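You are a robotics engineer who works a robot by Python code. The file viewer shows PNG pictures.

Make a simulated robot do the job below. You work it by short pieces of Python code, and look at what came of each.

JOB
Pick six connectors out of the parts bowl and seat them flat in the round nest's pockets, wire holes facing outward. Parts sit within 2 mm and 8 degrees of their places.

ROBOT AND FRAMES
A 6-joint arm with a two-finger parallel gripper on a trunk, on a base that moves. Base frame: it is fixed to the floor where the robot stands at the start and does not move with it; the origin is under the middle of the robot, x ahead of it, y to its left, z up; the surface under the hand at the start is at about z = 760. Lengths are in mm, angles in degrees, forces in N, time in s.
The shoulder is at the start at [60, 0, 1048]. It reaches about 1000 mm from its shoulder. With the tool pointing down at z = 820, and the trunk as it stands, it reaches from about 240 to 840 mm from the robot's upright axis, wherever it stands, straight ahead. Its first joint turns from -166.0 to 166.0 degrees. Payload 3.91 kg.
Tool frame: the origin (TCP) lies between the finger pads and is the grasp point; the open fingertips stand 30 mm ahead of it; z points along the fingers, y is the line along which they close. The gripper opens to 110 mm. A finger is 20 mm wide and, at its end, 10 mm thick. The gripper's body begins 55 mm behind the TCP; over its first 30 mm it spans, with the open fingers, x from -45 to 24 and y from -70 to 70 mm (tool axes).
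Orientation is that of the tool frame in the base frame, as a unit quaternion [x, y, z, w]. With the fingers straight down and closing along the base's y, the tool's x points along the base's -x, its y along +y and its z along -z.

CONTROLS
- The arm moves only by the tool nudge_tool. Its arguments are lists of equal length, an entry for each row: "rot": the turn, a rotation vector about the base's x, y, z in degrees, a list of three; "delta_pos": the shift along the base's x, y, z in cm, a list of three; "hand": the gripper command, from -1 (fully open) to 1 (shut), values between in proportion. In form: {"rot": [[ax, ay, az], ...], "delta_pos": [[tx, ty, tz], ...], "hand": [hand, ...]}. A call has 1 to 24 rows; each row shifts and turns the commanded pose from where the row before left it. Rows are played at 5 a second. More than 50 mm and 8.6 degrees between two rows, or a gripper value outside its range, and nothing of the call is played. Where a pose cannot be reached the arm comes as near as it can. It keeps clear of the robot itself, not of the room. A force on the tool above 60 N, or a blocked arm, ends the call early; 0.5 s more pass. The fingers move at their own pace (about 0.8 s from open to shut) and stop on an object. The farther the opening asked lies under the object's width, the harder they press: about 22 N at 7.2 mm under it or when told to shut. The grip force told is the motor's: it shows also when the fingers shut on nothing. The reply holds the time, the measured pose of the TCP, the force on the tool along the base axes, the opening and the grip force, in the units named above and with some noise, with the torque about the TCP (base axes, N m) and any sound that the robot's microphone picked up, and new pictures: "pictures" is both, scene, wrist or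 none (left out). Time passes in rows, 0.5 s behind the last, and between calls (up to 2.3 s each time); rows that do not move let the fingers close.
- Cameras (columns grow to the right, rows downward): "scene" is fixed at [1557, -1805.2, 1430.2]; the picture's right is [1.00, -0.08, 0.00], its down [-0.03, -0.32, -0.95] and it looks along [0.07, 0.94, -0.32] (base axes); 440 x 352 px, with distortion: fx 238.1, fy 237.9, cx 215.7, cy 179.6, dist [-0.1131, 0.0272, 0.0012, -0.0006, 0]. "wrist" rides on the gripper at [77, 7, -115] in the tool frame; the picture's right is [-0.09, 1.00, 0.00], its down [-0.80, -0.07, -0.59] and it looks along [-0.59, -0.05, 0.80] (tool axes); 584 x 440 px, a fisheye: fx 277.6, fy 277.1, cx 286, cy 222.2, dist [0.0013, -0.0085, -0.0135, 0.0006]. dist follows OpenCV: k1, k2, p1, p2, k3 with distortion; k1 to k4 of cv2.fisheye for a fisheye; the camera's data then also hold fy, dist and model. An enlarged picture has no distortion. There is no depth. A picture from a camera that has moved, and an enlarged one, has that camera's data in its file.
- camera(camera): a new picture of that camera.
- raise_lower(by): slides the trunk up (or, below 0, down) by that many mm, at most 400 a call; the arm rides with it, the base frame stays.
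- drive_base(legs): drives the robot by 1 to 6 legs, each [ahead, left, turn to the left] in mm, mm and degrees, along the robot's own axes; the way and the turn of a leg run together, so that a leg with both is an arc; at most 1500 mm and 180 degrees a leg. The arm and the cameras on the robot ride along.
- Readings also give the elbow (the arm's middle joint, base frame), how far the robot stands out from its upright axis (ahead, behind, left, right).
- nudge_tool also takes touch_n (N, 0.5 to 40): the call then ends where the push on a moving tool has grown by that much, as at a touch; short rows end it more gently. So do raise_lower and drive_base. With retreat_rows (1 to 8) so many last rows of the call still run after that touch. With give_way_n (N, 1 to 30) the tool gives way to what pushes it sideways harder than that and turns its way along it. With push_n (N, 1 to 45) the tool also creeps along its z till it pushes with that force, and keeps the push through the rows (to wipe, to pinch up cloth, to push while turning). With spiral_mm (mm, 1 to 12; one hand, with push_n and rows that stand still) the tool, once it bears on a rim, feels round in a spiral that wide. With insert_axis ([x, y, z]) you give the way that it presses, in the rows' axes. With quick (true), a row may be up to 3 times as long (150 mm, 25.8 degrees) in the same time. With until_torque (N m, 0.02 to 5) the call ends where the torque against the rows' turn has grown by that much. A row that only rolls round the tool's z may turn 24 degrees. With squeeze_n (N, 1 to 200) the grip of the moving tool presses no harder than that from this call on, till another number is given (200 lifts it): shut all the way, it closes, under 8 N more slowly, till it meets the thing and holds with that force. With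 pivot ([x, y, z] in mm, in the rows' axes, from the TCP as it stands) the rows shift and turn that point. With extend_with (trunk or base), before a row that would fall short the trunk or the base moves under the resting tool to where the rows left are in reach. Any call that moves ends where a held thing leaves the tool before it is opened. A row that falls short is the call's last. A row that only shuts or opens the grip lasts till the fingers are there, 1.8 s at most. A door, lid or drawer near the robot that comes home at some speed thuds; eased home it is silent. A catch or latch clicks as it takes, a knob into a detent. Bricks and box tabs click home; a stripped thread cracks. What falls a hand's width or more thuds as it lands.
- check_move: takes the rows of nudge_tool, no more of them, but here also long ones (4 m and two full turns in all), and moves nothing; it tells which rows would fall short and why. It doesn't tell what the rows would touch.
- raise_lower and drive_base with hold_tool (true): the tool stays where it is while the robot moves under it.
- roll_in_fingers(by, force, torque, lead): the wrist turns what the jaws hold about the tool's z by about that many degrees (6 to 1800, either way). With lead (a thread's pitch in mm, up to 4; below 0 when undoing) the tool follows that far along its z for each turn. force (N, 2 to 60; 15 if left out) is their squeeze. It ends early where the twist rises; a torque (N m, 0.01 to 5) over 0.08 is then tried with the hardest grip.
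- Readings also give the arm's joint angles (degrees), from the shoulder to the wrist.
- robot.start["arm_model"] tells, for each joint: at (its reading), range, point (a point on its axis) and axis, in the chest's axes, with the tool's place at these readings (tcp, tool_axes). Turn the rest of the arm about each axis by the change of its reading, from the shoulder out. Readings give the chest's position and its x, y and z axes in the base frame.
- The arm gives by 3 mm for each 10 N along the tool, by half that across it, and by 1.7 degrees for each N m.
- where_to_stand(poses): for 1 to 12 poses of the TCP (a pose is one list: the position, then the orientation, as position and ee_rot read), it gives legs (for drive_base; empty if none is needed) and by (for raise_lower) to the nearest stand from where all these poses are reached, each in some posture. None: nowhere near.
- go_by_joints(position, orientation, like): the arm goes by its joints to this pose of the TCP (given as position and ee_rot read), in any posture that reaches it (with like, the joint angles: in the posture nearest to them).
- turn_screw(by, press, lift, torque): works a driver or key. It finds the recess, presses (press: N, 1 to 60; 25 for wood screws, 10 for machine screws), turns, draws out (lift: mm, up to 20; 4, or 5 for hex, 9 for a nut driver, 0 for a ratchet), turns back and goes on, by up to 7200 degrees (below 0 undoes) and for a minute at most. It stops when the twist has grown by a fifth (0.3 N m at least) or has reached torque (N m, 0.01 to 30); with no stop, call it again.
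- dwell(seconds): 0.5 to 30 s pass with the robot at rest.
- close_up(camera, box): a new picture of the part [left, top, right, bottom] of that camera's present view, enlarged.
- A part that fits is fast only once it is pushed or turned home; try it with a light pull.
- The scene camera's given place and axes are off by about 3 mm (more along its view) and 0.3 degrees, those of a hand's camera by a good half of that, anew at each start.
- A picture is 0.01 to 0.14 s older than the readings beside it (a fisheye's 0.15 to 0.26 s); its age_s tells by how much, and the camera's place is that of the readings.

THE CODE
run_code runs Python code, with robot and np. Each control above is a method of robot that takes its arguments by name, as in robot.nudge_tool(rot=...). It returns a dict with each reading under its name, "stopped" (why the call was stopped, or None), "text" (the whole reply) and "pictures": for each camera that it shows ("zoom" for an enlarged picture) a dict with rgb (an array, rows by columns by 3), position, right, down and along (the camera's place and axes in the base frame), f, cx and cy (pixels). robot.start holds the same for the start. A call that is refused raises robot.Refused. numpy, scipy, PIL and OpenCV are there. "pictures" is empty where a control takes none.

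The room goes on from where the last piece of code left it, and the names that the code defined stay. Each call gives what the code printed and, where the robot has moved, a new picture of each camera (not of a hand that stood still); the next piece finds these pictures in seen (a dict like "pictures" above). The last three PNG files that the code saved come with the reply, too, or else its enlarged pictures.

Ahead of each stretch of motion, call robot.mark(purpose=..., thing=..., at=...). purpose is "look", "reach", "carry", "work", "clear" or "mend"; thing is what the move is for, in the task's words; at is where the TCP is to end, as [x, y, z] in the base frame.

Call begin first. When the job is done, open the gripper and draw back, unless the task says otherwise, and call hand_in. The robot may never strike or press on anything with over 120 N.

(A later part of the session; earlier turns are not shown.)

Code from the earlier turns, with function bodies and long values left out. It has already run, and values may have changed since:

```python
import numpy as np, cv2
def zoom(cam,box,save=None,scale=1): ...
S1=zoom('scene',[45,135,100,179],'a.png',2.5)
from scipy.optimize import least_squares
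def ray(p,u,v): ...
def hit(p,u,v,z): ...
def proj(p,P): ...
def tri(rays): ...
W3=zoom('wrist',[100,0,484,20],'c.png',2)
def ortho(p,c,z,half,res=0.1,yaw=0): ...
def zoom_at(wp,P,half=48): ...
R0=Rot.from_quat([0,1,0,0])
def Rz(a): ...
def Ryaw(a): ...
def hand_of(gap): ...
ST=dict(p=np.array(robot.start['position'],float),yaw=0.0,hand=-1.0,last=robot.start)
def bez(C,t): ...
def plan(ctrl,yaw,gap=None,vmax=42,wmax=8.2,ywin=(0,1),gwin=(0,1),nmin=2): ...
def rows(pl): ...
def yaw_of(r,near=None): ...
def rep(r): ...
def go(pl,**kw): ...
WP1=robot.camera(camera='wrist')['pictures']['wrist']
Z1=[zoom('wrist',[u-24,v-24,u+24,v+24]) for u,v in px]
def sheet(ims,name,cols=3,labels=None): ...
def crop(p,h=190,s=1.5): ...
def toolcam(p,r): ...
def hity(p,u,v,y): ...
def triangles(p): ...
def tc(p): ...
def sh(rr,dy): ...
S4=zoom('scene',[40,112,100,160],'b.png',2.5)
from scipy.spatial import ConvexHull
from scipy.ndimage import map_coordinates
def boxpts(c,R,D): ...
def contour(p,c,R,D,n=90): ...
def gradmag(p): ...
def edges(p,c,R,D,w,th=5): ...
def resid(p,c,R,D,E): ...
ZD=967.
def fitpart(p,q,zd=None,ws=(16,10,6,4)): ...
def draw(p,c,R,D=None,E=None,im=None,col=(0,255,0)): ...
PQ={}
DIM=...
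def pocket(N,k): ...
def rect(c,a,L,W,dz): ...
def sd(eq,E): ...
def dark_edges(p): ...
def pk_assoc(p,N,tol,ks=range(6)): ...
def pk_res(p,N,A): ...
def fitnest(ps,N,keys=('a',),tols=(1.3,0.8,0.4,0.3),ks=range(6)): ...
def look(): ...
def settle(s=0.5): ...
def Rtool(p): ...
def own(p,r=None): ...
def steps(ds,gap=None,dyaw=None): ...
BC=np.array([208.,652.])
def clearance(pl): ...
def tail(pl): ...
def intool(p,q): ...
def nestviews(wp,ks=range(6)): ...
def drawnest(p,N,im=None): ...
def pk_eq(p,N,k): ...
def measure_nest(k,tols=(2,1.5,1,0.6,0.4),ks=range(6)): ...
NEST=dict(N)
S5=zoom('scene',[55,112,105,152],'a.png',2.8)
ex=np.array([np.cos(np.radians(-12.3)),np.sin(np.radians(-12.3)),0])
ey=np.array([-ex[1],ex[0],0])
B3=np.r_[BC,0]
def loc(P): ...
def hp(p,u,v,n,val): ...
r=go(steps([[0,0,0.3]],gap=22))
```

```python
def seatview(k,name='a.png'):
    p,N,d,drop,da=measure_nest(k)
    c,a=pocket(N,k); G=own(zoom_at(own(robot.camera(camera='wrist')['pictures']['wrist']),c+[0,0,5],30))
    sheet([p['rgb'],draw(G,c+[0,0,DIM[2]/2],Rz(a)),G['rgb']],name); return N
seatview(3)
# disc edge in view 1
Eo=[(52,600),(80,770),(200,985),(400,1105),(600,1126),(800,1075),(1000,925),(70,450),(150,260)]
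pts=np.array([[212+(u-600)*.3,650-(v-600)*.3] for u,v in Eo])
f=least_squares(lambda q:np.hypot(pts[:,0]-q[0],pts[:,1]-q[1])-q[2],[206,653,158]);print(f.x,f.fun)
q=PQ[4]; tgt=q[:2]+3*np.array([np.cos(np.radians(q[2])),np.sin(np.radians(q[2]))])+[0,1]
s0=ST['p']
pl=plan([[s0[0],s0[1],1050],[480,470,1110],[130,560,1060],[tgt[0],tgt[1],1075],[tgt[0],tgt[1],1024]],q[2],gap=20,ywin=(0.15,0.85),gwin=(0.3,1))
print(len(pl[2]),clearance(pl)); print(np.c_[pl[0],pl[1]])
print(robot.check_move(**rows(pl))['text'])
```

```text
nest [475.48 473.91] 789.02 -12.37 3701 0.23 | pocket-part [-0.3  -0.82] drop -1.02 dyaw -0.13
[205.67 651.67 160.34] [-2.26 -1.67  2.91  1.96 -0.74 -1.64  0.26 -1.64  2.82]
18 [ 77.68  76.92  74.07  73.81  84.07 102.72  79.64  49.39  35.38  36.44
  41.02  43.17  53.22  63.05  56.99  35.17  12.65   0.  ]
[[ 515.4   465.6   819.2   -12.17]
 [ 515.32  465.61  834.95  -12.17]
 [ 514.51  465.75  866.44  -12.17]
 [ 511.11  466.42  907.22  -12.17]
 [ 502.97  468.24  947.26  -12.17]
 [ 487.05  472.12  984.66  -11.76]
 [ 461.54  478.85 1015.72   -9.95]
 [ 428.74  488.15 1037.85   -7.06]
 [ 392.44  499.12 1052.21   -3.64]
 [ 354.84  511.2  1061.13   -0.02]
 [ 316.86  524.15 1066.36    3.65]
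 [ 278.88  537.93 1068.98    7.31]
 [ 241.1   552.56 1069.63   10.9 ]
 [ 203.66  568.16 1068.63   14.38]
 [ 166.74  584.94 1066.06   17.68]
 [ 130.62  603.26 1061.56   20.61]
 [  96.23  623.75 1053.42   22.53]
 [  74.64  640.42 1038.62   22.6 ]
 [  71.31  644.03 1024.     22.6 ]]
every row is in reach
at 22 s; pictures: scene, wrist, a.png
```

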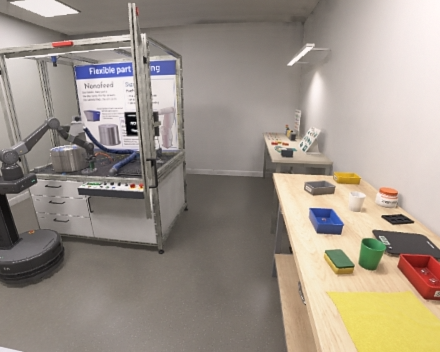

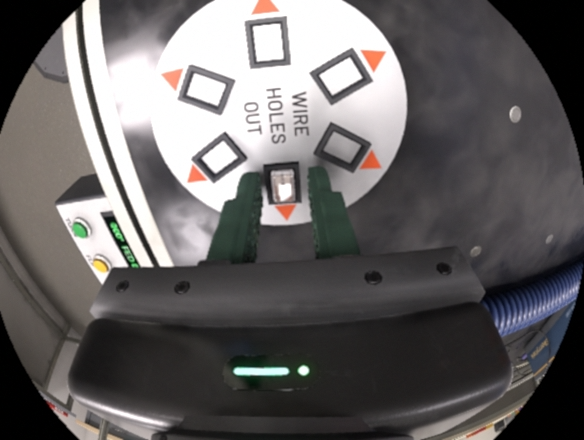

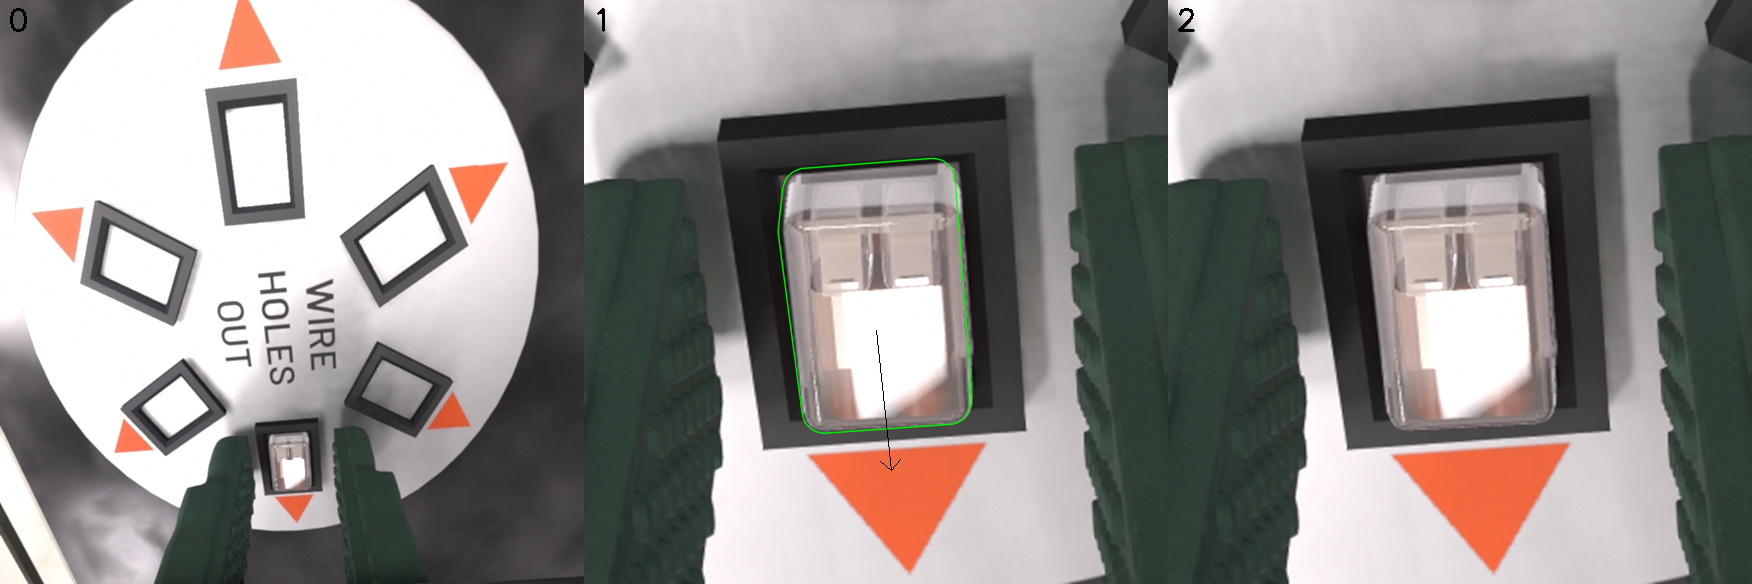

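```python
def lookpart(k,name='a.png',others=()):
    wp=own(look()); G=own(zoom_at(wp,np.r_[PQ[k][:2],972],40))
    q,E,e=fitpart(G,PQ[k],ws=(30,20,12,6,4)); print('part',k,q,'was',PQ[k],round(e,2),len(E),'in tool',intool(G,q))
    W=own(zoom('wrist',[205,110,365,270]))
    im=np.ascontiguousarray(W['rgb'].copy())
    g=ST['last']['finger_gap']/2
    for sgn in(-1,1):
        X=Rtool(W).apply([[x,-0.5+sgn*y,0] for x,y in((10.3,g),(10.3,g+11),(-9.7,g+11),(-9.7,g))])+W['tcp']; X[:,2]=ZD+DIM[2]
        cv2.polylines(im,[(proj(W,X)*16).astype(np.int32)],True,(255,255,0),1,cv2.LINE_AA,4)
    sheet([draw(G,np.r_[q[:2],ZD+DIM[2]/2],Rz(q[2]),E=E),im],name,cols=2)
    return G,q
robot.mark(purpose='reach',thing='second connector',at=[float(tgt[0]),float(tgt[1]),997.5])
r=go(pl); r=settle()
G,q=lookpart(4)
S7=zoom('scene',[30,112,90,160],'b.png',2.5)
```

```text
t 26.7 pos [70.2, 644.1, 1024.5] cmd [  71.31  644.03 1024.  ] yaw 22.15/22.60 tilt [ 0.04 -0.23] F [0.2, 0.2, 0.8] gap 18.7 gf 0.0 stop None J [-94.8, 50.4, 0.0, 52.7, -0.1, 77.0, 72.7]
t 27.2 pos [70.3, 644.1, 1024.4] cmd [  71.31  644.03 1024.  ] yaw 22.15/22.60 tilt [ 0.04 -0.23] F [-0.2, 0.5, 0.0] gap 18.7 gf 0.0 stop None J [-94.8, 50.4, 0.0, 52.7, -0.1, 77.0, 72.7]
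cam in tool [  76.7     6.56 -112.77]
part 4 [ 67.57 643.26  22.72] was [ 68.54 641.88  22.6 ] 0.43 74 in tool [ 2.79  0.62 52.6 ]
at 27 s; pictures: scene, wrist, a.png, b.png
```

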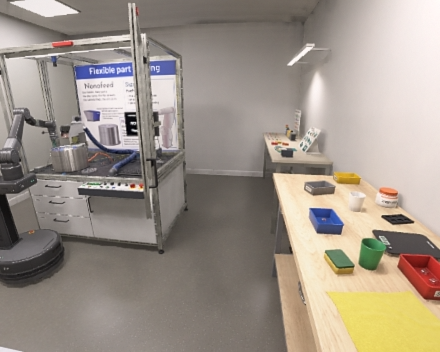

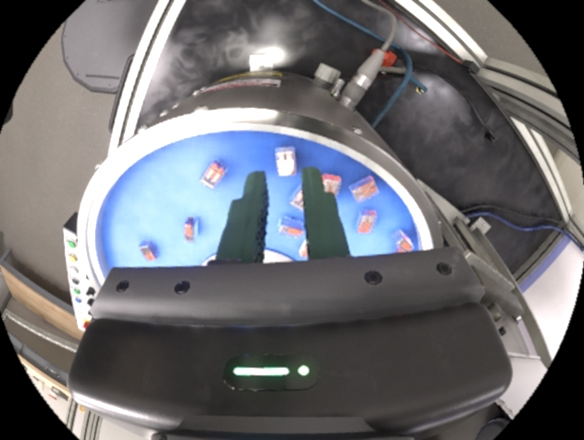

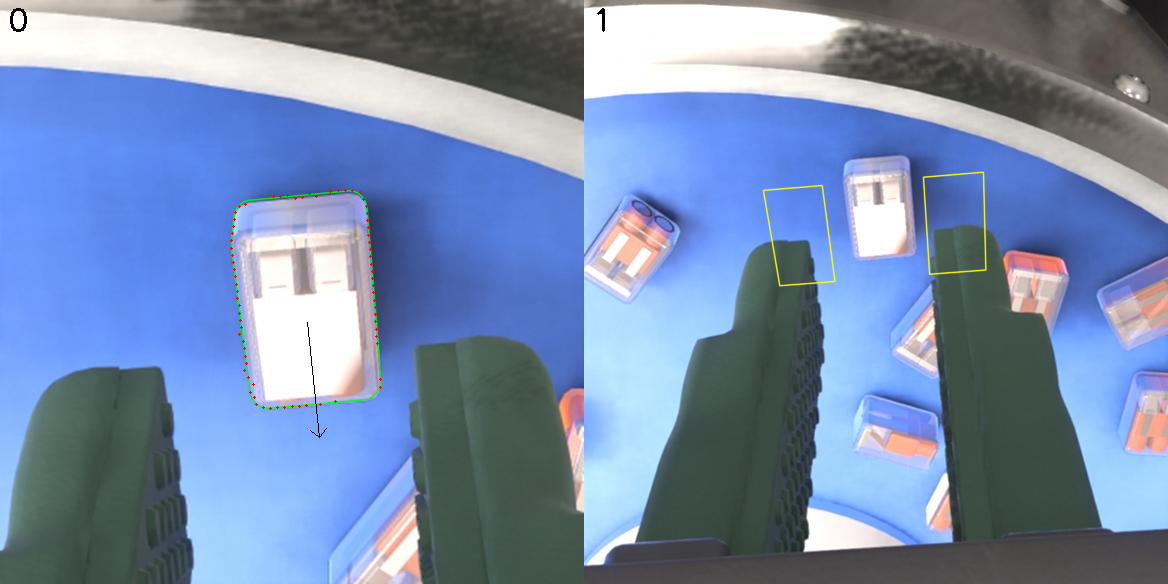

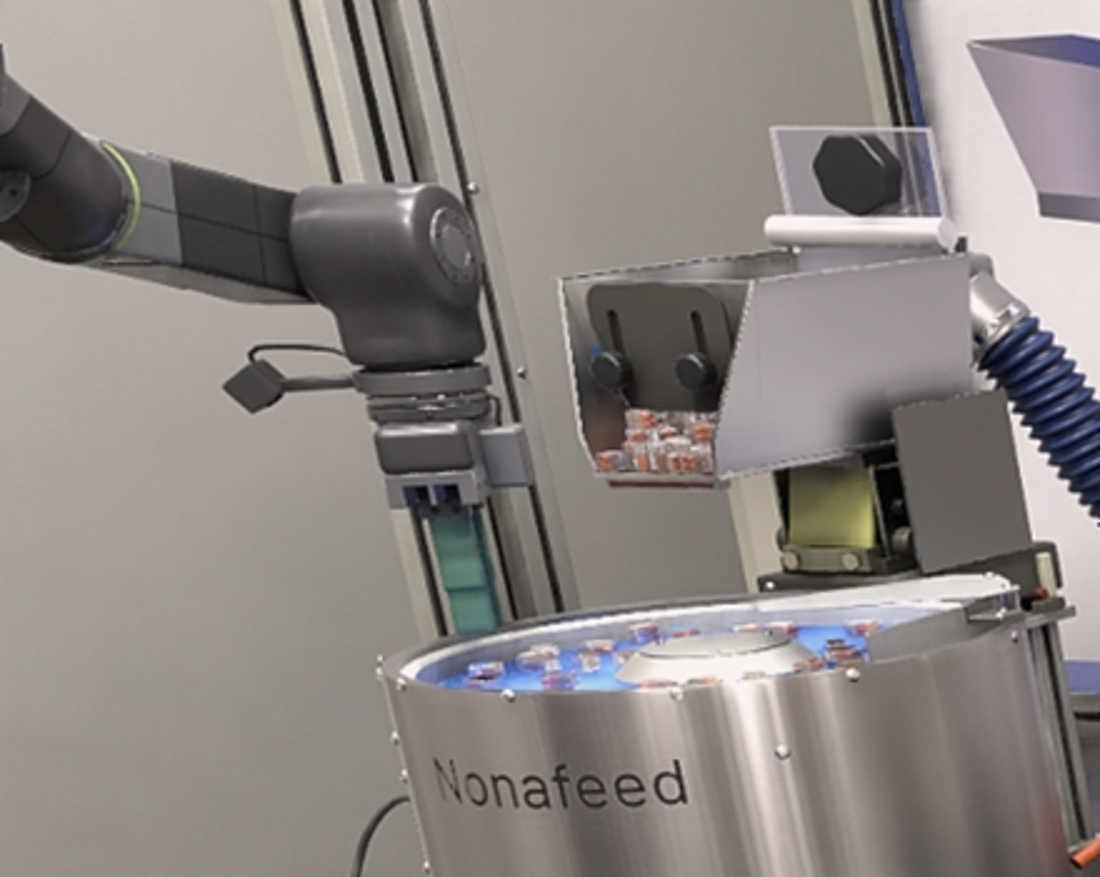

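```python
def tyaw(p):
    M=(Rtool(p)*R0.inv()).as_matrix(); return np.degrees(np.arctan2(M[1,0],M[0,0]))
def descend(G,q,xo=0.0,yo=-0.55):
    da=(q[2]-tyaw(G)+90)%180-90
    d=np.r_[q[:2],ZD+DIM[2]/2]-(Rz(da)*Rtool(G)).apply([xo,yo,25.9])-G['tcp']; print('move',d,da)
    n=int(np.ceil((-d[2]-2)/5)); dz=[(d[2]+2)/n]*n+[-2]
    wl=np.r_[0.6,0.4,np.zeros(n-1)]
    r=go(steps(np.c_[np.outer(wl,d[:2]),dz],dyaw=wl*da),touch_n=5); return r
def fitheld(name='a.png'):
    G=own(zoom('wrist',[252,152,318,218])); R=Rtool(G); y=tyaw(G); zt=G['tcp'][2]-ZD-DIM[2]/2
    g=gradmag(G); best=[]
    for xo in np.arange(-9,9,0.05):
        P,Nn=contour(G,G['tcp']+R.apply([xo,-0.55,zt]),Rz(y),DIM,120); m=np.abs(Nn[:,1])>0.6
        best.append((np.minimum(map_coordinates(g,[P[m,1],P[m,0]],order=1),25).mean(),xo))
    xo=max(best)[1]; H=np.array([xo,-0.55,zt]); print('held',H,max(best)[0])
    sheet([draw(G,G['tcp']+R.apply(H),Rz(y)),G['rgb']],name,cols=2); return H,G
r=descend(G,q,0.5)
if not r['stopped']:
    r=go(steps([[0,0,0]],gap=0),squeeze_n=12)
    HELD,GH=fitheld()
```

```text
move [ -2.53   0.04 -26.71] 0.6135551684264158
t 28.7 pos [68.8, 643.6, 997.3] cmd [ 68.78 644.07 997.29] yaw 23.07/23.22 tilt [0.22 0.05] F [-0.4, -0.3, 0.1] gap 18.7 gf 0.1 stop None J [-95.1, 51.7, 0.0, 54.7, -0.2, 73.4, 72.0]
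t 31.4 pos [69.7, 643.3, 997.0] cmd [ 68.78 644.07 997.29] yaw 23.18/23.22 tilt [-0.22 -0.05] F [0.0, 0.0, 0.2] gap 11.7 gf 9.8 stop None J [-94.9, 51.8, 0.0, 54.4, 0.2, 73.6, 71.7]
held [ 1.4  -0.55 25.2 ] 23.61014
at 31 s; pictures: scene, wrist, a.png
```

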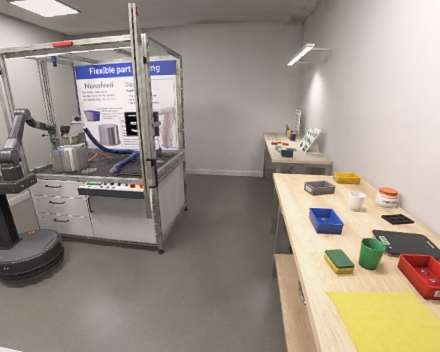

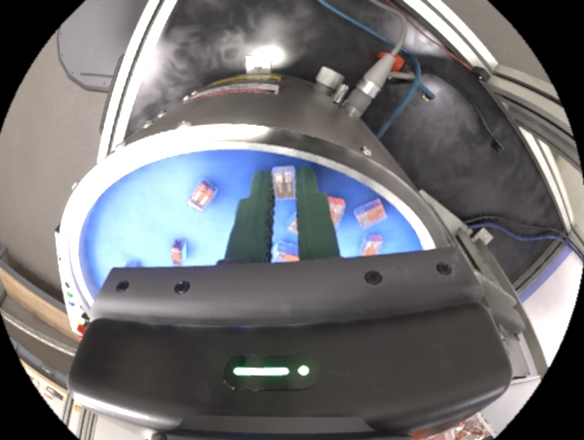

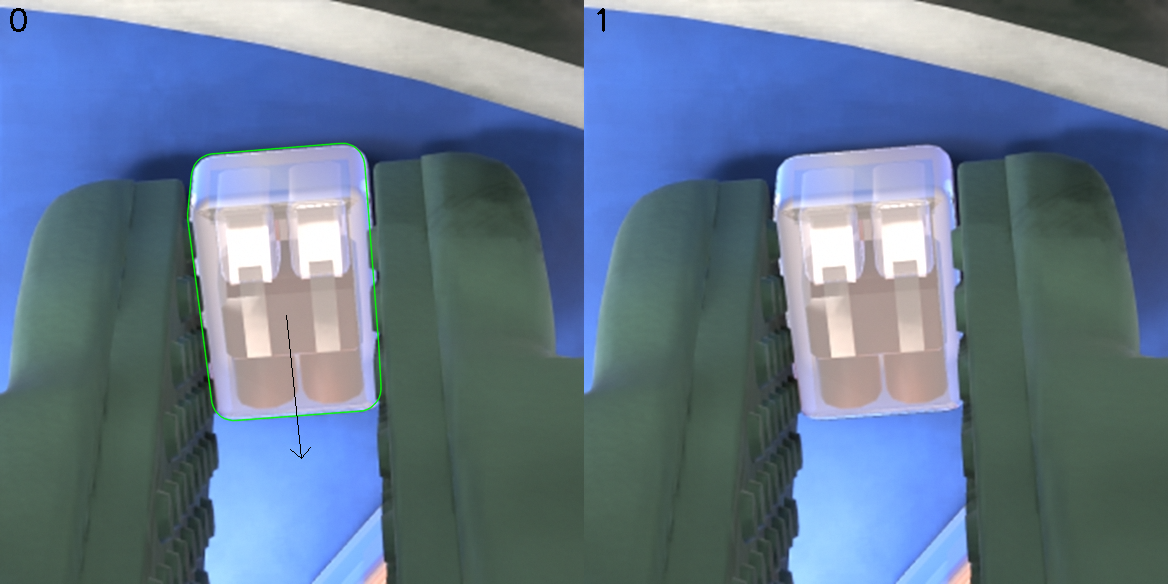

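```python
NEST['c']=np.array([475.4,474.4]); NEST['z']=788.9; NEST['a']=-12.35
def hover_of(k,psi,drop=10):
    c,a=pocket(NEST,k); return c+[0,0,DIM[2]/2+drop]-Ryaw(psi).apply(HELD)
def carry(k,psi,thing,lift=(0,0),mid=(400,490,1085),ywin=(0.2,0.85)):
    h=hover_of(k,psi); s=ST['p']
    pl=plan([[s[0]+lift[0]*.3,s[1]+lift[1]*.3,1075],[s[0]+lift[0],s[1]+lift[1],1085],list(mid),[h[0],h[1],1080],[h[0],h[1],960],h],psi,ywin=ywin)
    cl=clearance(pl); print(len(pl[2]),cl)
    assert cl[2:].min()>15
    robot.mark(purpose='carry',thing=thing,at=[float(h[0]),float(h[1]),float(h[2]-10)])
    r=go(pl); assert not r['stopped']; settle()
    return atnest(k)
def atnest(k):
    p,N,d,drop,da=measure_nest(k); G=own(zoom('wrist',[252,152,318,218]))
    sheet([drawnest(p,N),draw(G,G['tcp']+Rtool(G).apply(HELD),Rz(tyaw(G))),GH['rgb']],'a.png'); return d,drop,da
d,drop,da=carry(2,47.65,'second connector',lift=(10,-10))
```

```text
18 [ 0.    0.   24.43 58.67 77.59 71.05 53.39 42.87 37.33 29.42 29.81 51.93
 73.42 68.65 70.25 76.21 78.16 78.45]
t 36.1 pos [504.5, 504.8, 828.4] cmd [502.88 505.37 828.9 ] yaw 47.65/47.65 tilt [-0.2   0.16] F [0.1, -0.4, 0.1] gap 11.6 gf 11.3 stop None J [-54.1, 67.8, 0.0, 51.8, 0.2, 60.3, 6.5]
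t 36.6 pos [504.7, 504.7, 828.2] cmd [502.88 505.37 828.9 ] yaw 47.54/47.65 tilt [-0.26  0.01] F [-0.9, 0.3, 0.3] gap 11.6 gf 10.8 stop None J [-54.1, 67.8, 0.0, 51.8, 0.2, 60.3, 6.4]
nest [476.48 472.9 ] 788.72 -12.35 3459 0.18 | pocket-part [-0.61 -0.88] drop 9.48 dyaw 0.05
at 37 s; pictures: scene, wrist, a.png
```

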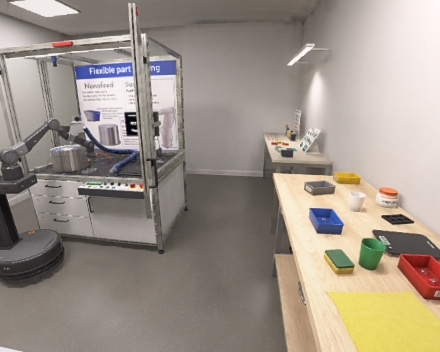

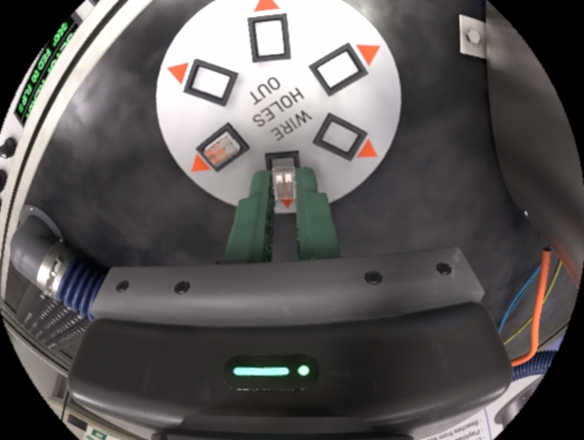

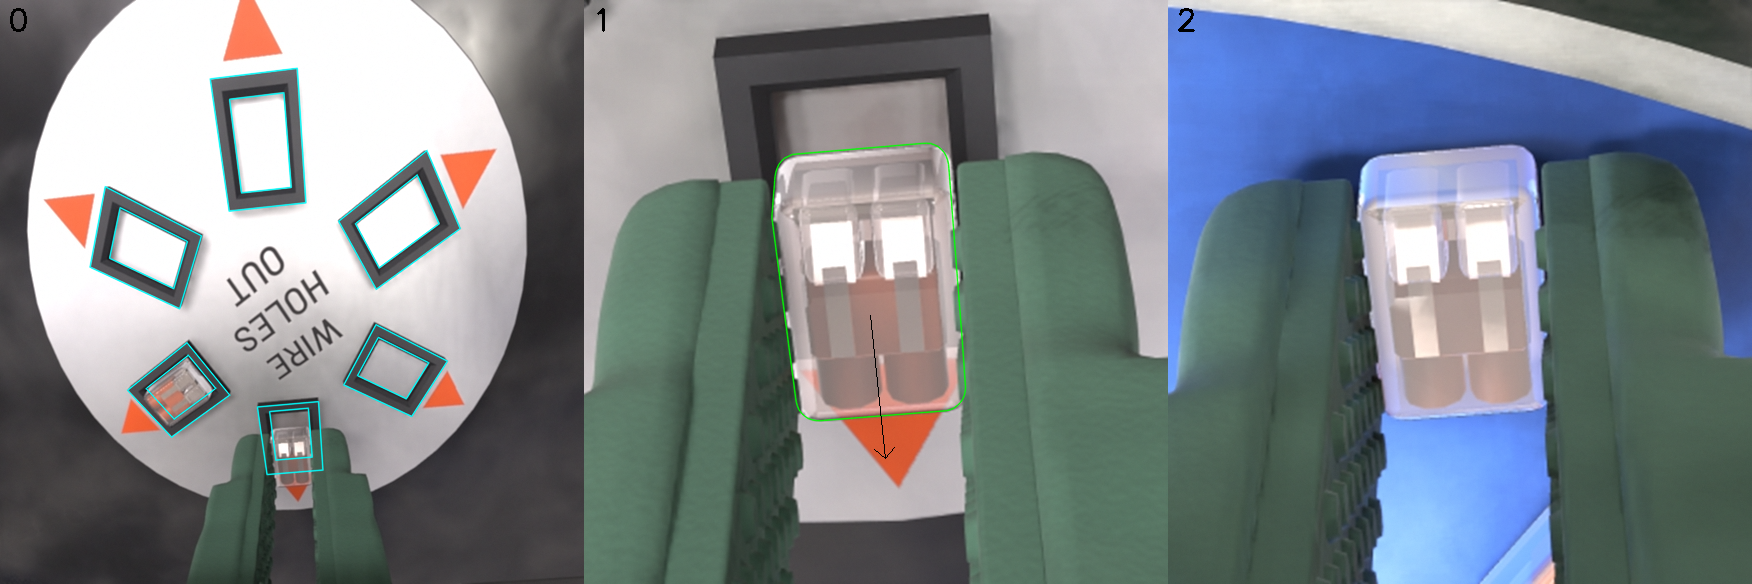

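```python
def seat(k,d,drop,da):
    tot=drop+0.4; fr=np.array([0.2,0.2,0.18,0.15,0.12,0.09,0.06]); wl=np.r_[0.8,0.2,np.zeros(5)]
    r=go(steps(np.c_[np.outer(wl,d),-tot*fr],dyaw=wl*da),touch_n=9)
    return atnest(k)
d,drop,da=seat(2,d,drop,da)
```

```text
t 38.2 pos [502.9, 503.7, 821.5] cmd [502.28 504.48 819.02] yaw 47.54/47.70 tilt [-0.15  0.06] F [0.7, -0.7, 3.0] gap 11.6 gf 10.9 stop None J [-54.2, 68.3, 0.0, 52.1, 0.2, 59.4, 6.6]
nest [476.37 472.17] 789.01 -12.44 3550 0.18 | pocket-part [ 1.05 -0.66] drop 2.49 dyaw 0.06
at 38 s; pictures: scene, wrist, a.png
```

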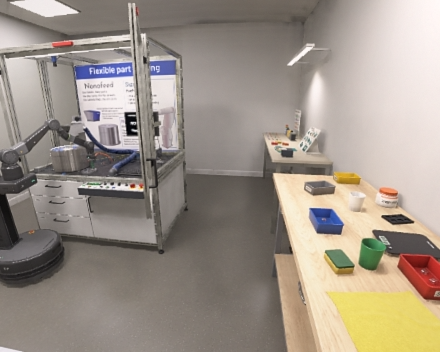

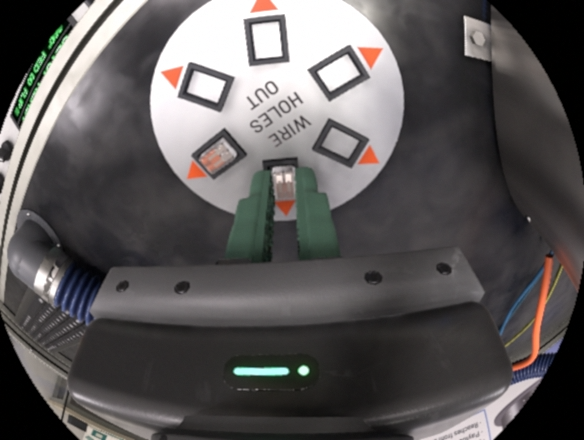

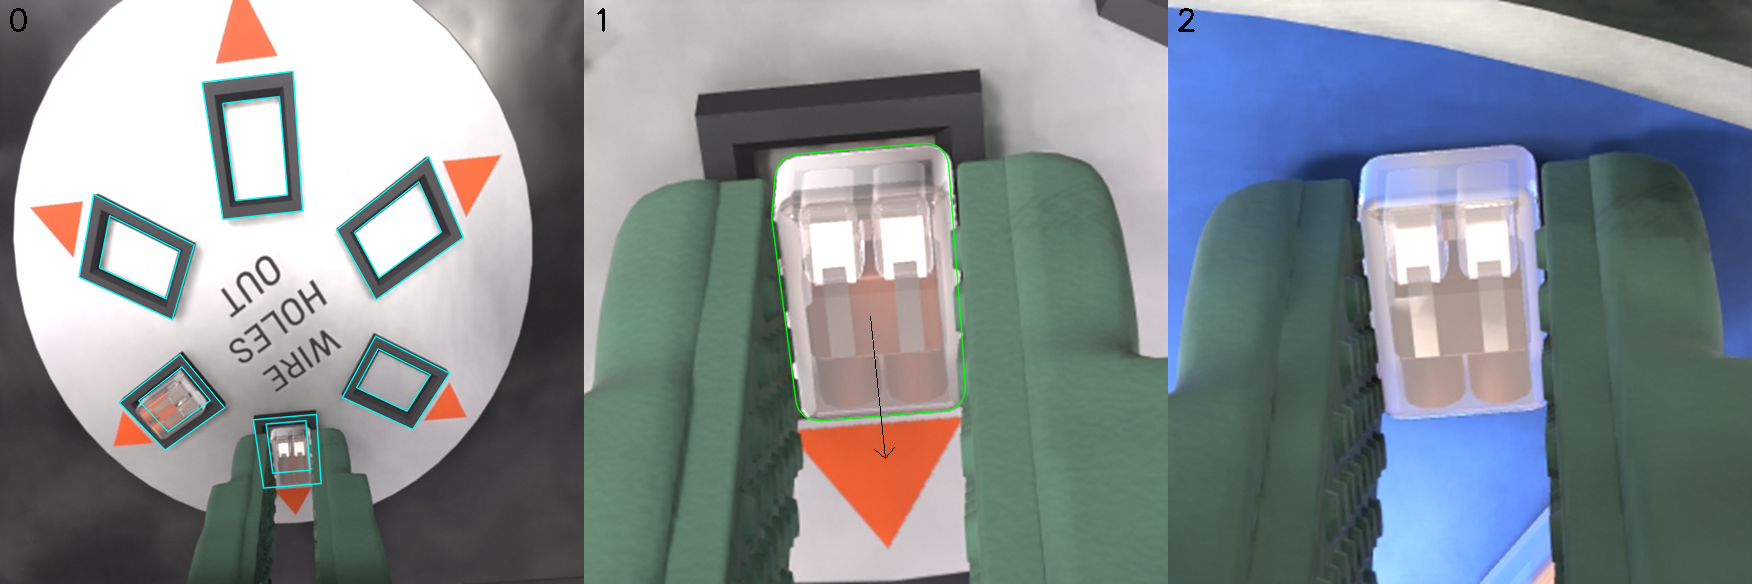

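```python
r=settle(); print(r['mean force']); d,drop,da=atnest(2)
```

```text
t 38.7 pos [502.9, 503.6, 821.4] cmd [502.28 504.48 819.02] yaw 47.54/47.70 tilt [-0.15  0.06] F [0.9, -0.3, 2.3] gap 11.6 gf 10.2 stop None J [-54.2, 68.4, 0.0, 52.1, 0.2, 59.4, 6.6]
[1.36, -0.74, 2.74]
nest [476.31 472.24] 789.08 -12.44 3634 0.22 | pocket-part [ 0.99 -0.48] drop 2.31 dyaw 0.06
at 39 s; pictures: scene, wrist, a.png
```

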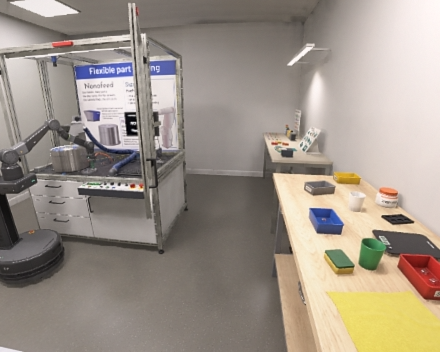

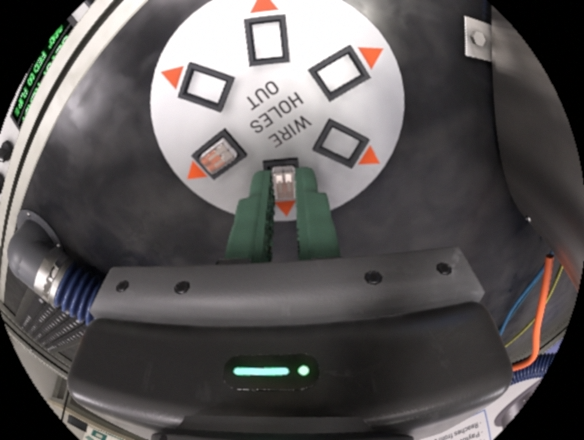

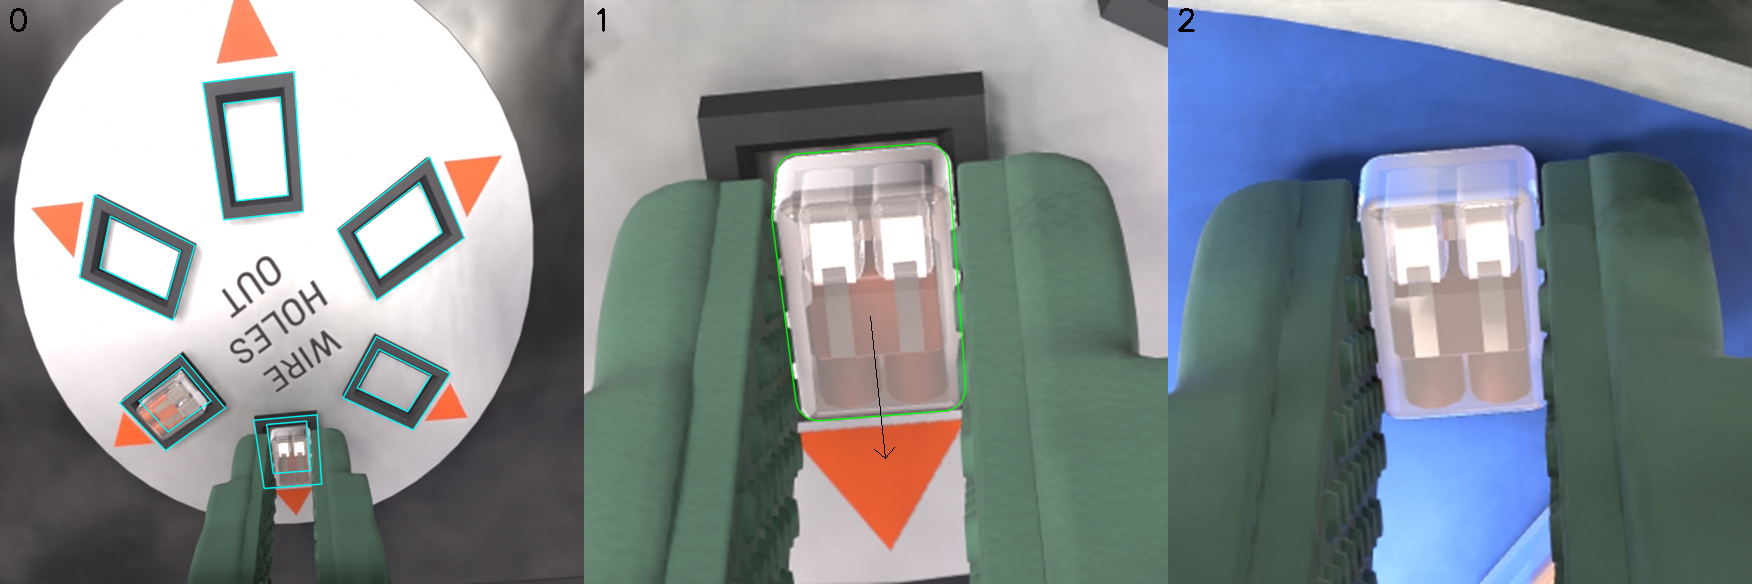

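```python
r=go(steps([[1.0,-0.55,-0.2],[0,0,-0.5]])); r=settle(); print(r['mean force']); d,drop,da=atnest(2)
```

```text
t 39.6 pos [503.7, 503.7, 818.4] cmd [503.28 503.93 818.32] yaw 47.65/47.70 tilt [-0.15  0.06] F [0.8, -0.8, 0.6] gap 11.6 gf 11.0 stop None J [-54.1, 68.5, 0.0, 52.1, 0.2, 59.3, 6.5]
t 40.1 pos [503.7, 503.7, 818.5] cmd [503.28 503.93 818.32] yaw 47.65/47.70 tilt [-0.15  0.06] F [1.6, -0.2, 0.2] gap 11.6 gf 11.3 stop None J [-54.2, 68.5, 0.0, 52.1, 0.1, 59.2, 6.5]
[1.46, 0.75, -0.5]
nest [476.22 472.66] 788.2 -12.42 3672 0.21 | pocket-part [ 0.11 -0.16] drop 0.30 dyaw 0.02
at 40 s; pictures: scene, wrist, a.png
```

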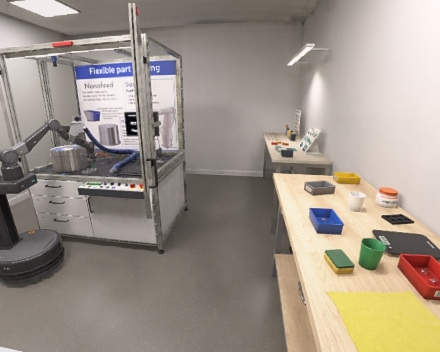

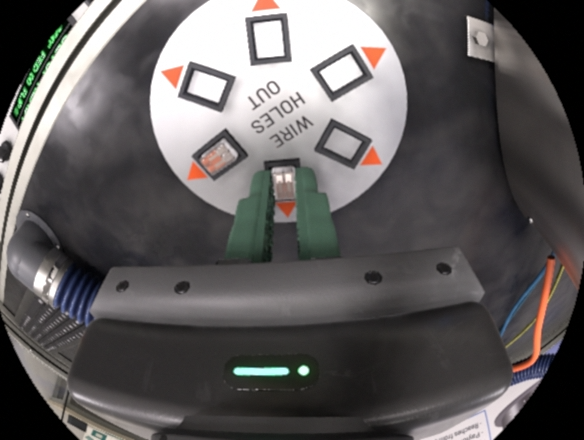

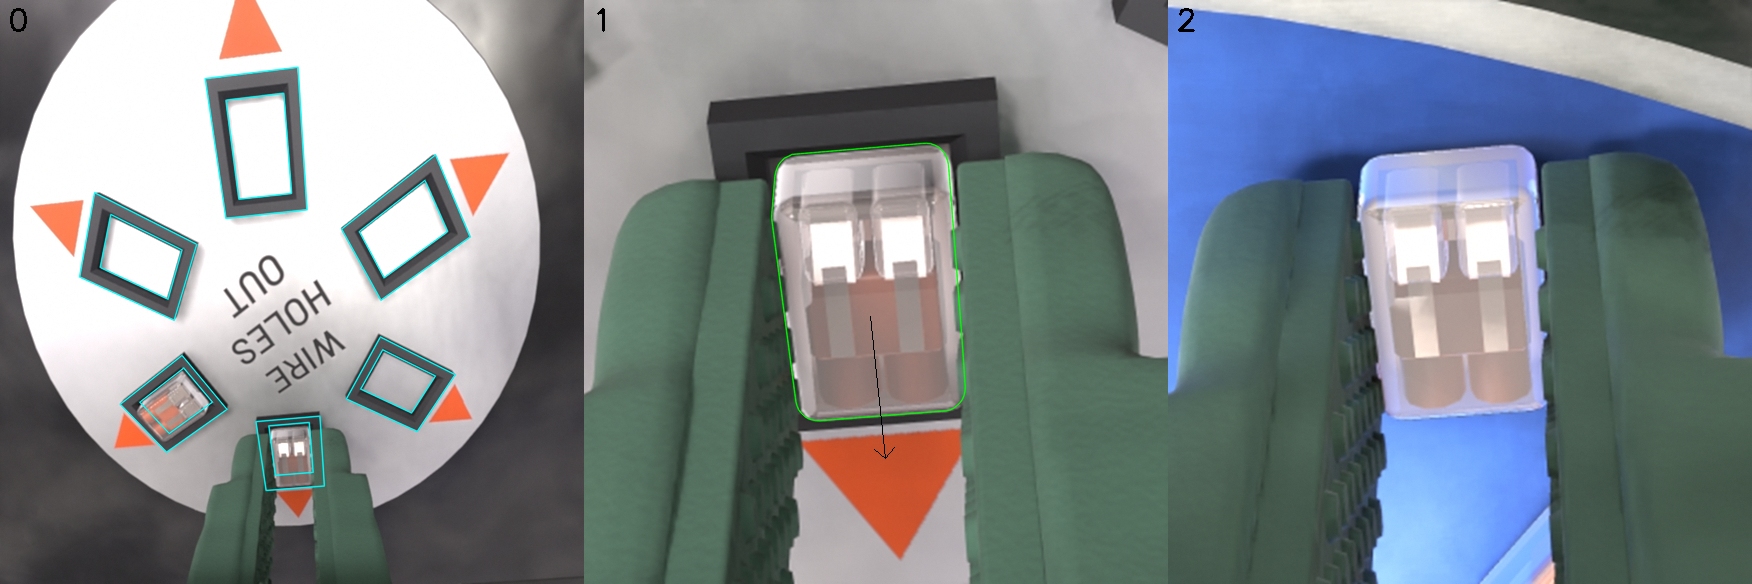

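```python
robot.mark(purpose='clear',thing='second connector',at=[503,504,850])
r=go(steps([[0,0,0]],gap=20)); seatview(2)
def poly(c,a,L,W): return rect(np.r_[c[:2],0],a,L,W,0)[:,:2]
def sep(A,B):
    m=-1e9
    for P,Q in((A,B),(B,A)):
        eq=ConvexHull(P).equations; m=max(m,(Q@eq[:,:2].T+eq[:,2]).min(0).max())
    return m
PQ[17]=np.r_[hit(WP1,212,213,971.8)[:2],-30]; PQ[14]=np.r_[hit(WP1,416,187,973)[:2],90]; PQ[2]=np.r_[hit(WP1,363,128,973)[:2],8]
PQ[17],_,_=fitpart(Z1[17],PQ[17],ws=(20,14,10,5)); print(PQ[17])
def room(k,gone,off,gap=19):
    q=PQ[k]; out=[]
    for s in(-1,1):
        c=q[:2]+Rz(q[2]).apply([off,s*(gap/2+5.3),0])[:2]; F=poly(c,q[2],20.5,10.6)
        out.append(min((round(float(sep(F,poly(PQ[j],PQ[j][2],18,12.5))),1),j) for j in PQ if j!=k and j not in gone))
    return out
for k,gone in((6,[0,4]),(5,[0,4]),(5,[0,4,6]),(6,[0,4,5]),(9,[0,4,5,6])):
    print(k,gone)
    for off in(-8,-6,-4,-2,0,2,4,6,8): print('   ',off,room(k,gone,off))
```

```text
t 41.1 pos [503.9, 503.4, 818.2] cmd [503.28 503.93 818.32] yaw 47.65/47.70 tilt [-0.26  0.01] F [-0.3, -0.1, 1.0] gap 21.7 gf 0.0 stop None J [-54.1, 68.6, 0.0, 52.0, 0.1, 59.4, 6.5]
nest [476.25 472.63] 788.22 -12.42 3609 0.17 | pocket-part [-0.03  0.16] drop -0.02 dyaw 0.01
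[299.25 590.74 -32.59]
6 [0, 4]
    -8 [(4.1, 8), (-9.4, 5)]
    -6 [(2.1, 8), (-8.4, 5)]
    -4 [(1.7, 8), (-7.4, 5)]
    -2 [(1.5, 8), (-6.3, 5)]
    0 [(1.3, 8), (-4.9, 5)]
    2 [(1.2, 8), (-2.9, 5)]
    4 [(1.0, 8), (-0.9, 5)]
    6 [(0.8, 8), (1.1, 5)]
    8 [(0.6, 8), (3.1, 5)]
5 [0, 4]
    -8 [(1.9, 9), (12.8, 6)]
    -6 [(1.9, 9), (11.8, 6)]
    -4 [(1.9, 9), (10.8, 6)]
    -2 [(1.9, 9), (9.8, 6)]
    0 [(1.9, 9), (8.8, 6)]
    2 [(1.4, 6), (7.8, 6)]
    4 [(-0.3, 6), (6.8, 6)]
    6 [(-2.1, 6), (5.8, 6)]
    8 [(-2.6, 6), (4.8, 6)]
5 [0, 4, 6]
    -8 [(1.9, 9), (31.5, 9)]
    -6 [(1.9, 9), (31.5, 9)]
    -4 [(1.9, 9), (31.5, 9)]
    -2 [(1.9, 9), (31.5, 9)]
    0 [(1.9, 9), (31.5, 9)]
    2 [(1.9, 9), (31.5, 9)]
    4 [(1.9, 9), (31.5, 9)]
    6 [(1.9, 9), (31.5, 9)]
    8 [(1.9, 9), (31.5, 9)]
6 [0, 4, 5]
    -8 [(4.1, 8), (17.0, 9)]
    -6 [(2.1, 8), (17.4, 9)]
    -4 [(1.7, 8), (17.7, 9)]
    -2 [(1.5, 8), (18.0, 9)]
    0 [(1.3, 8), (19.0, 9)]
    2 [(1.2, 8), (21.0, 9)]
    4 [(1.0, 8), (23.0, 9)]
    6 [(0.8, 8), (24.0, 7)]
    8 [(0.6, 8), (24.0, 7)]
9 [0, 4, 5, 6]
    -8 [(9.4, 10), (2.1, 17)]
    -6 [(7.5, 10), (1.4, 17)]
    -4 [(6.5, 10), (0.7, 17)]
    -2 [(6.5, 10), (0.0, 17)]
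    0 [(6.5, 10), (-0.7, 17)]
    2 [(6.5, 10), (-1.4, 17)]
    4 [(6.5, 10), (-2.1, 17)]
    6 [(6.5, 10), (-2.8, 17)]
    8 [(6.5, 10), (-3.2, 17)]
at 41 s; pictures: scene, wrist, a.png
```

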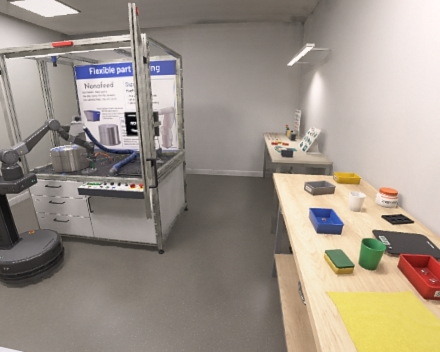

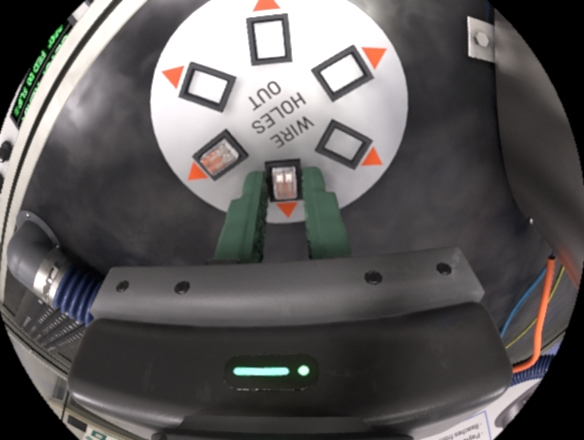

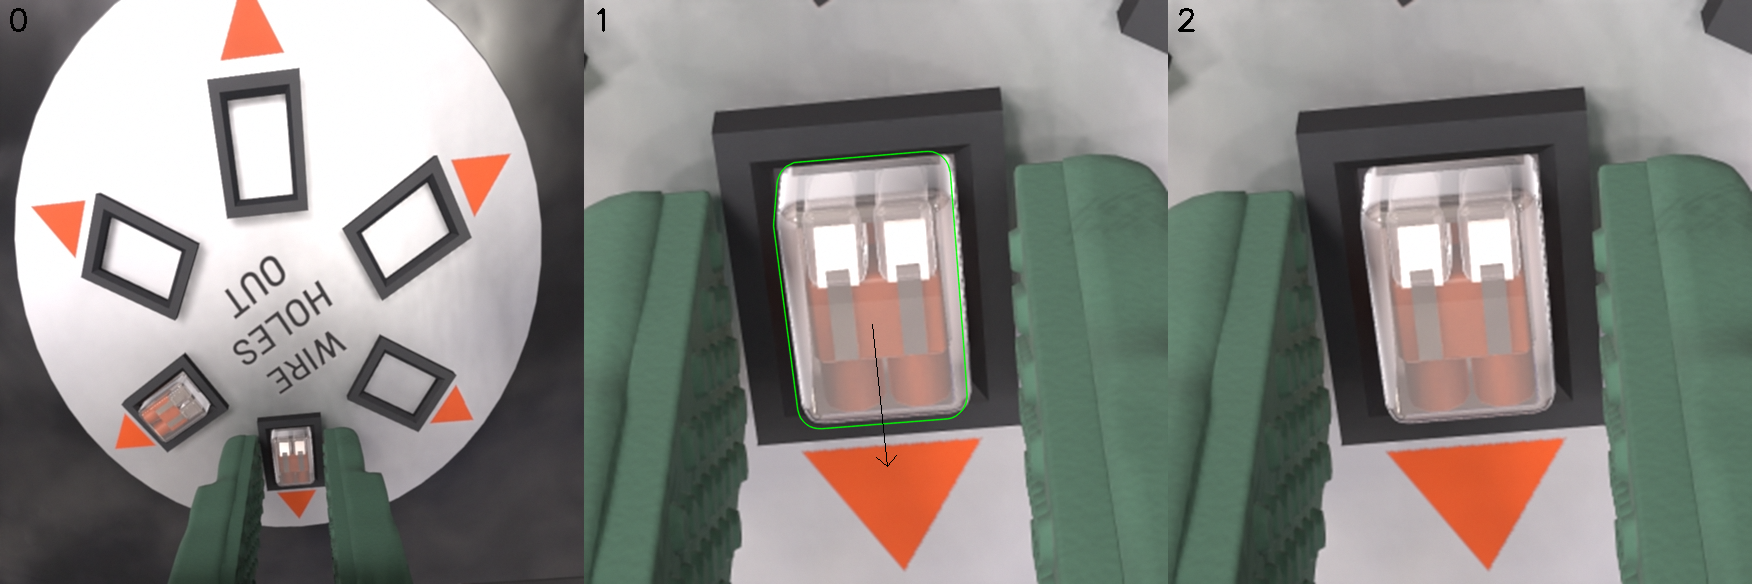

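```python
def reach(k,psi,thing,corr=(-0.5,1.4),gap=20,mid=None,z=1020):
    t=PQ[k][:2]+corr; s0=ST['p']
    mid=[t[0]*.75+s0[0]*.25,t[1]*.75+s0[1]*.25,1065] if mid is None else mid
    pl=plan([[s0[0],s0[1],1040],[s0[0]-10,s0[1]-10,1110],mid,[t[0],t[1],1065],[t[0],t[1],z]],psi,gap=gap,ywin=(0.05,0.92),gwin=(0.2,1))
    cl=clearance(pl); print(len(pl[2]),cl); assert cl[:-2].min()>15
    robot.mark(purpose='reach',thing=thing,at=[float(t[0]),float(t[1]),997.5])
    r=go(pl); assert not r['stopped']; settle()
    return lookpart(k)
G,q=reach(3,PQ[3][2]-180,'third connector',gap=None)
```

```text
18 [79.46 79.15 77.34 72.2  70.14 74.56 65.07 42.38 33.31 35.05 39.62 41.53
 46.29 56.82 52.47 31.96  9.1   0.3 ]
t 45.7 pos [92.1, 599.1, 1021.3] cmd [  91.19  598.19 1020.  ] yaw -22.26/-22.14 tilt [0.02 0.11] F [-0.6, -0.7, -0.1] gap 18.9 gf 0.1 stop None J [-93.2, 44.8, 0.0, 63.5, 0.0, 71.5, 115.5]
t 46.2 pos [92.0, 599.0, 1021.3] cmd [  91.19  598.19 1020.  ] yaw -22.26/-22.14 tilt [0.02 0.11] F [-0.4, 0.1, -0.1] gap 18.9 gf 0.0 stop None J [-93.2, 44.8, 0.0, 63.5, 0.0, 71.5, 115.5]
cam in tool [  78.11    6.96 -115.56]
part 3 [ 91.1  598.84 157.57] was [ 91.69 596.79 157.86] 0.52 85 in tool [ 0.73 -0.5  49.5 ]
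at 46 s; pictures: scene, wrist, a.png
```

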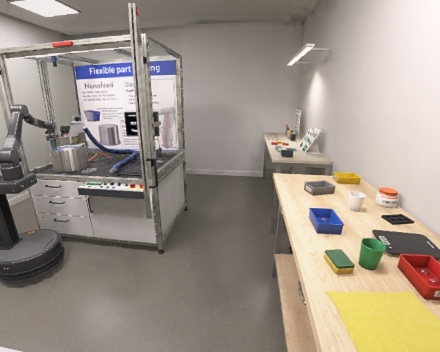

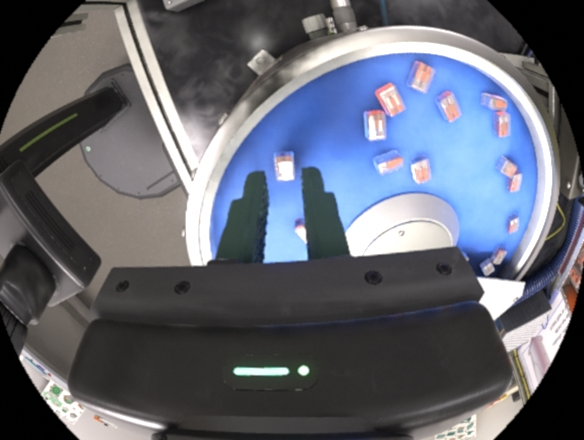

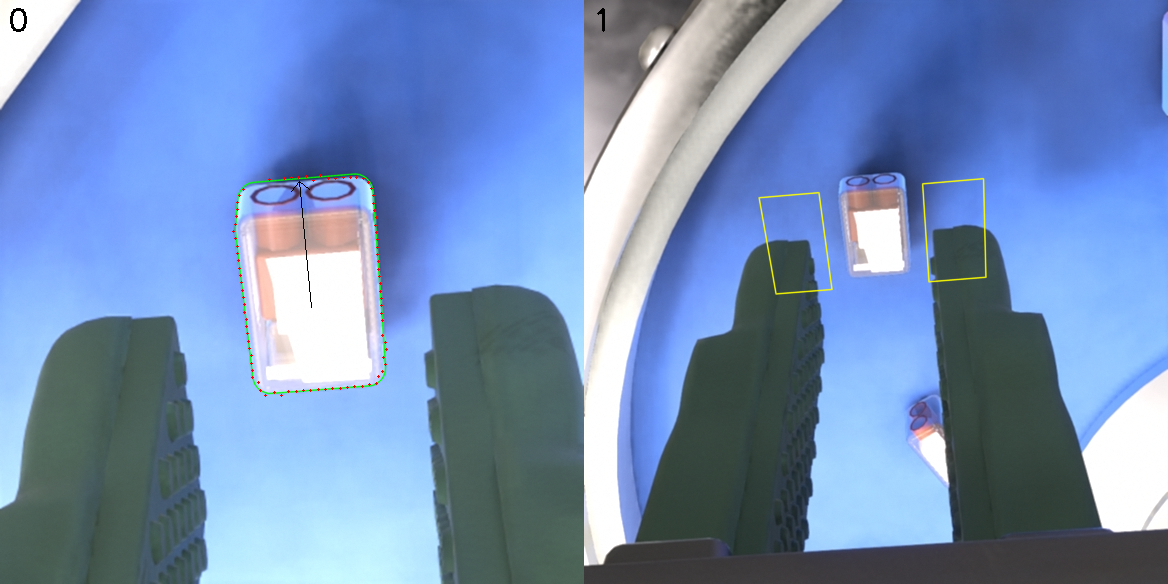

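```python
r=descend(G,q,0.3)
if not r['stopped']:
    r=go(steps([[0,0,0]],gap=0),squeeze_n=12)
    HELD,GH=fitheld()
```

```text
move [ -0.39   0.22 -23.6 ] -0.1865820790341104
t 47.7 pos [91.0, 598.8, 995.9] cmd [ 90.8  598.41 996.4 ] yaw -22.26/-22.33 tilt [0.02 0.11] F [0.4, 0.1, -0.1] gap 18.9 gf 0.0 stop None J [-93.3, 46.3, 0.0, 65.1, 0.0, 68.4, 115.6]
t 49.0 pos [90.5, 598.7, 995.7] cmd [ 90.8  598.41 996.4 ] yaw -22.26/-22.33 tilt [ 0.18 -0.27] F [-0.1, 0.3, 0.2] gap 12.0 gf 8.7 stop None J [-93.4, 46.5, 0.0, 64.9, -0.2, 68.7, 115.7]
held [-0.95 -0.55 23.9 ] 19.768755
at 49 s; pictures: scene, wrist, a.png
```

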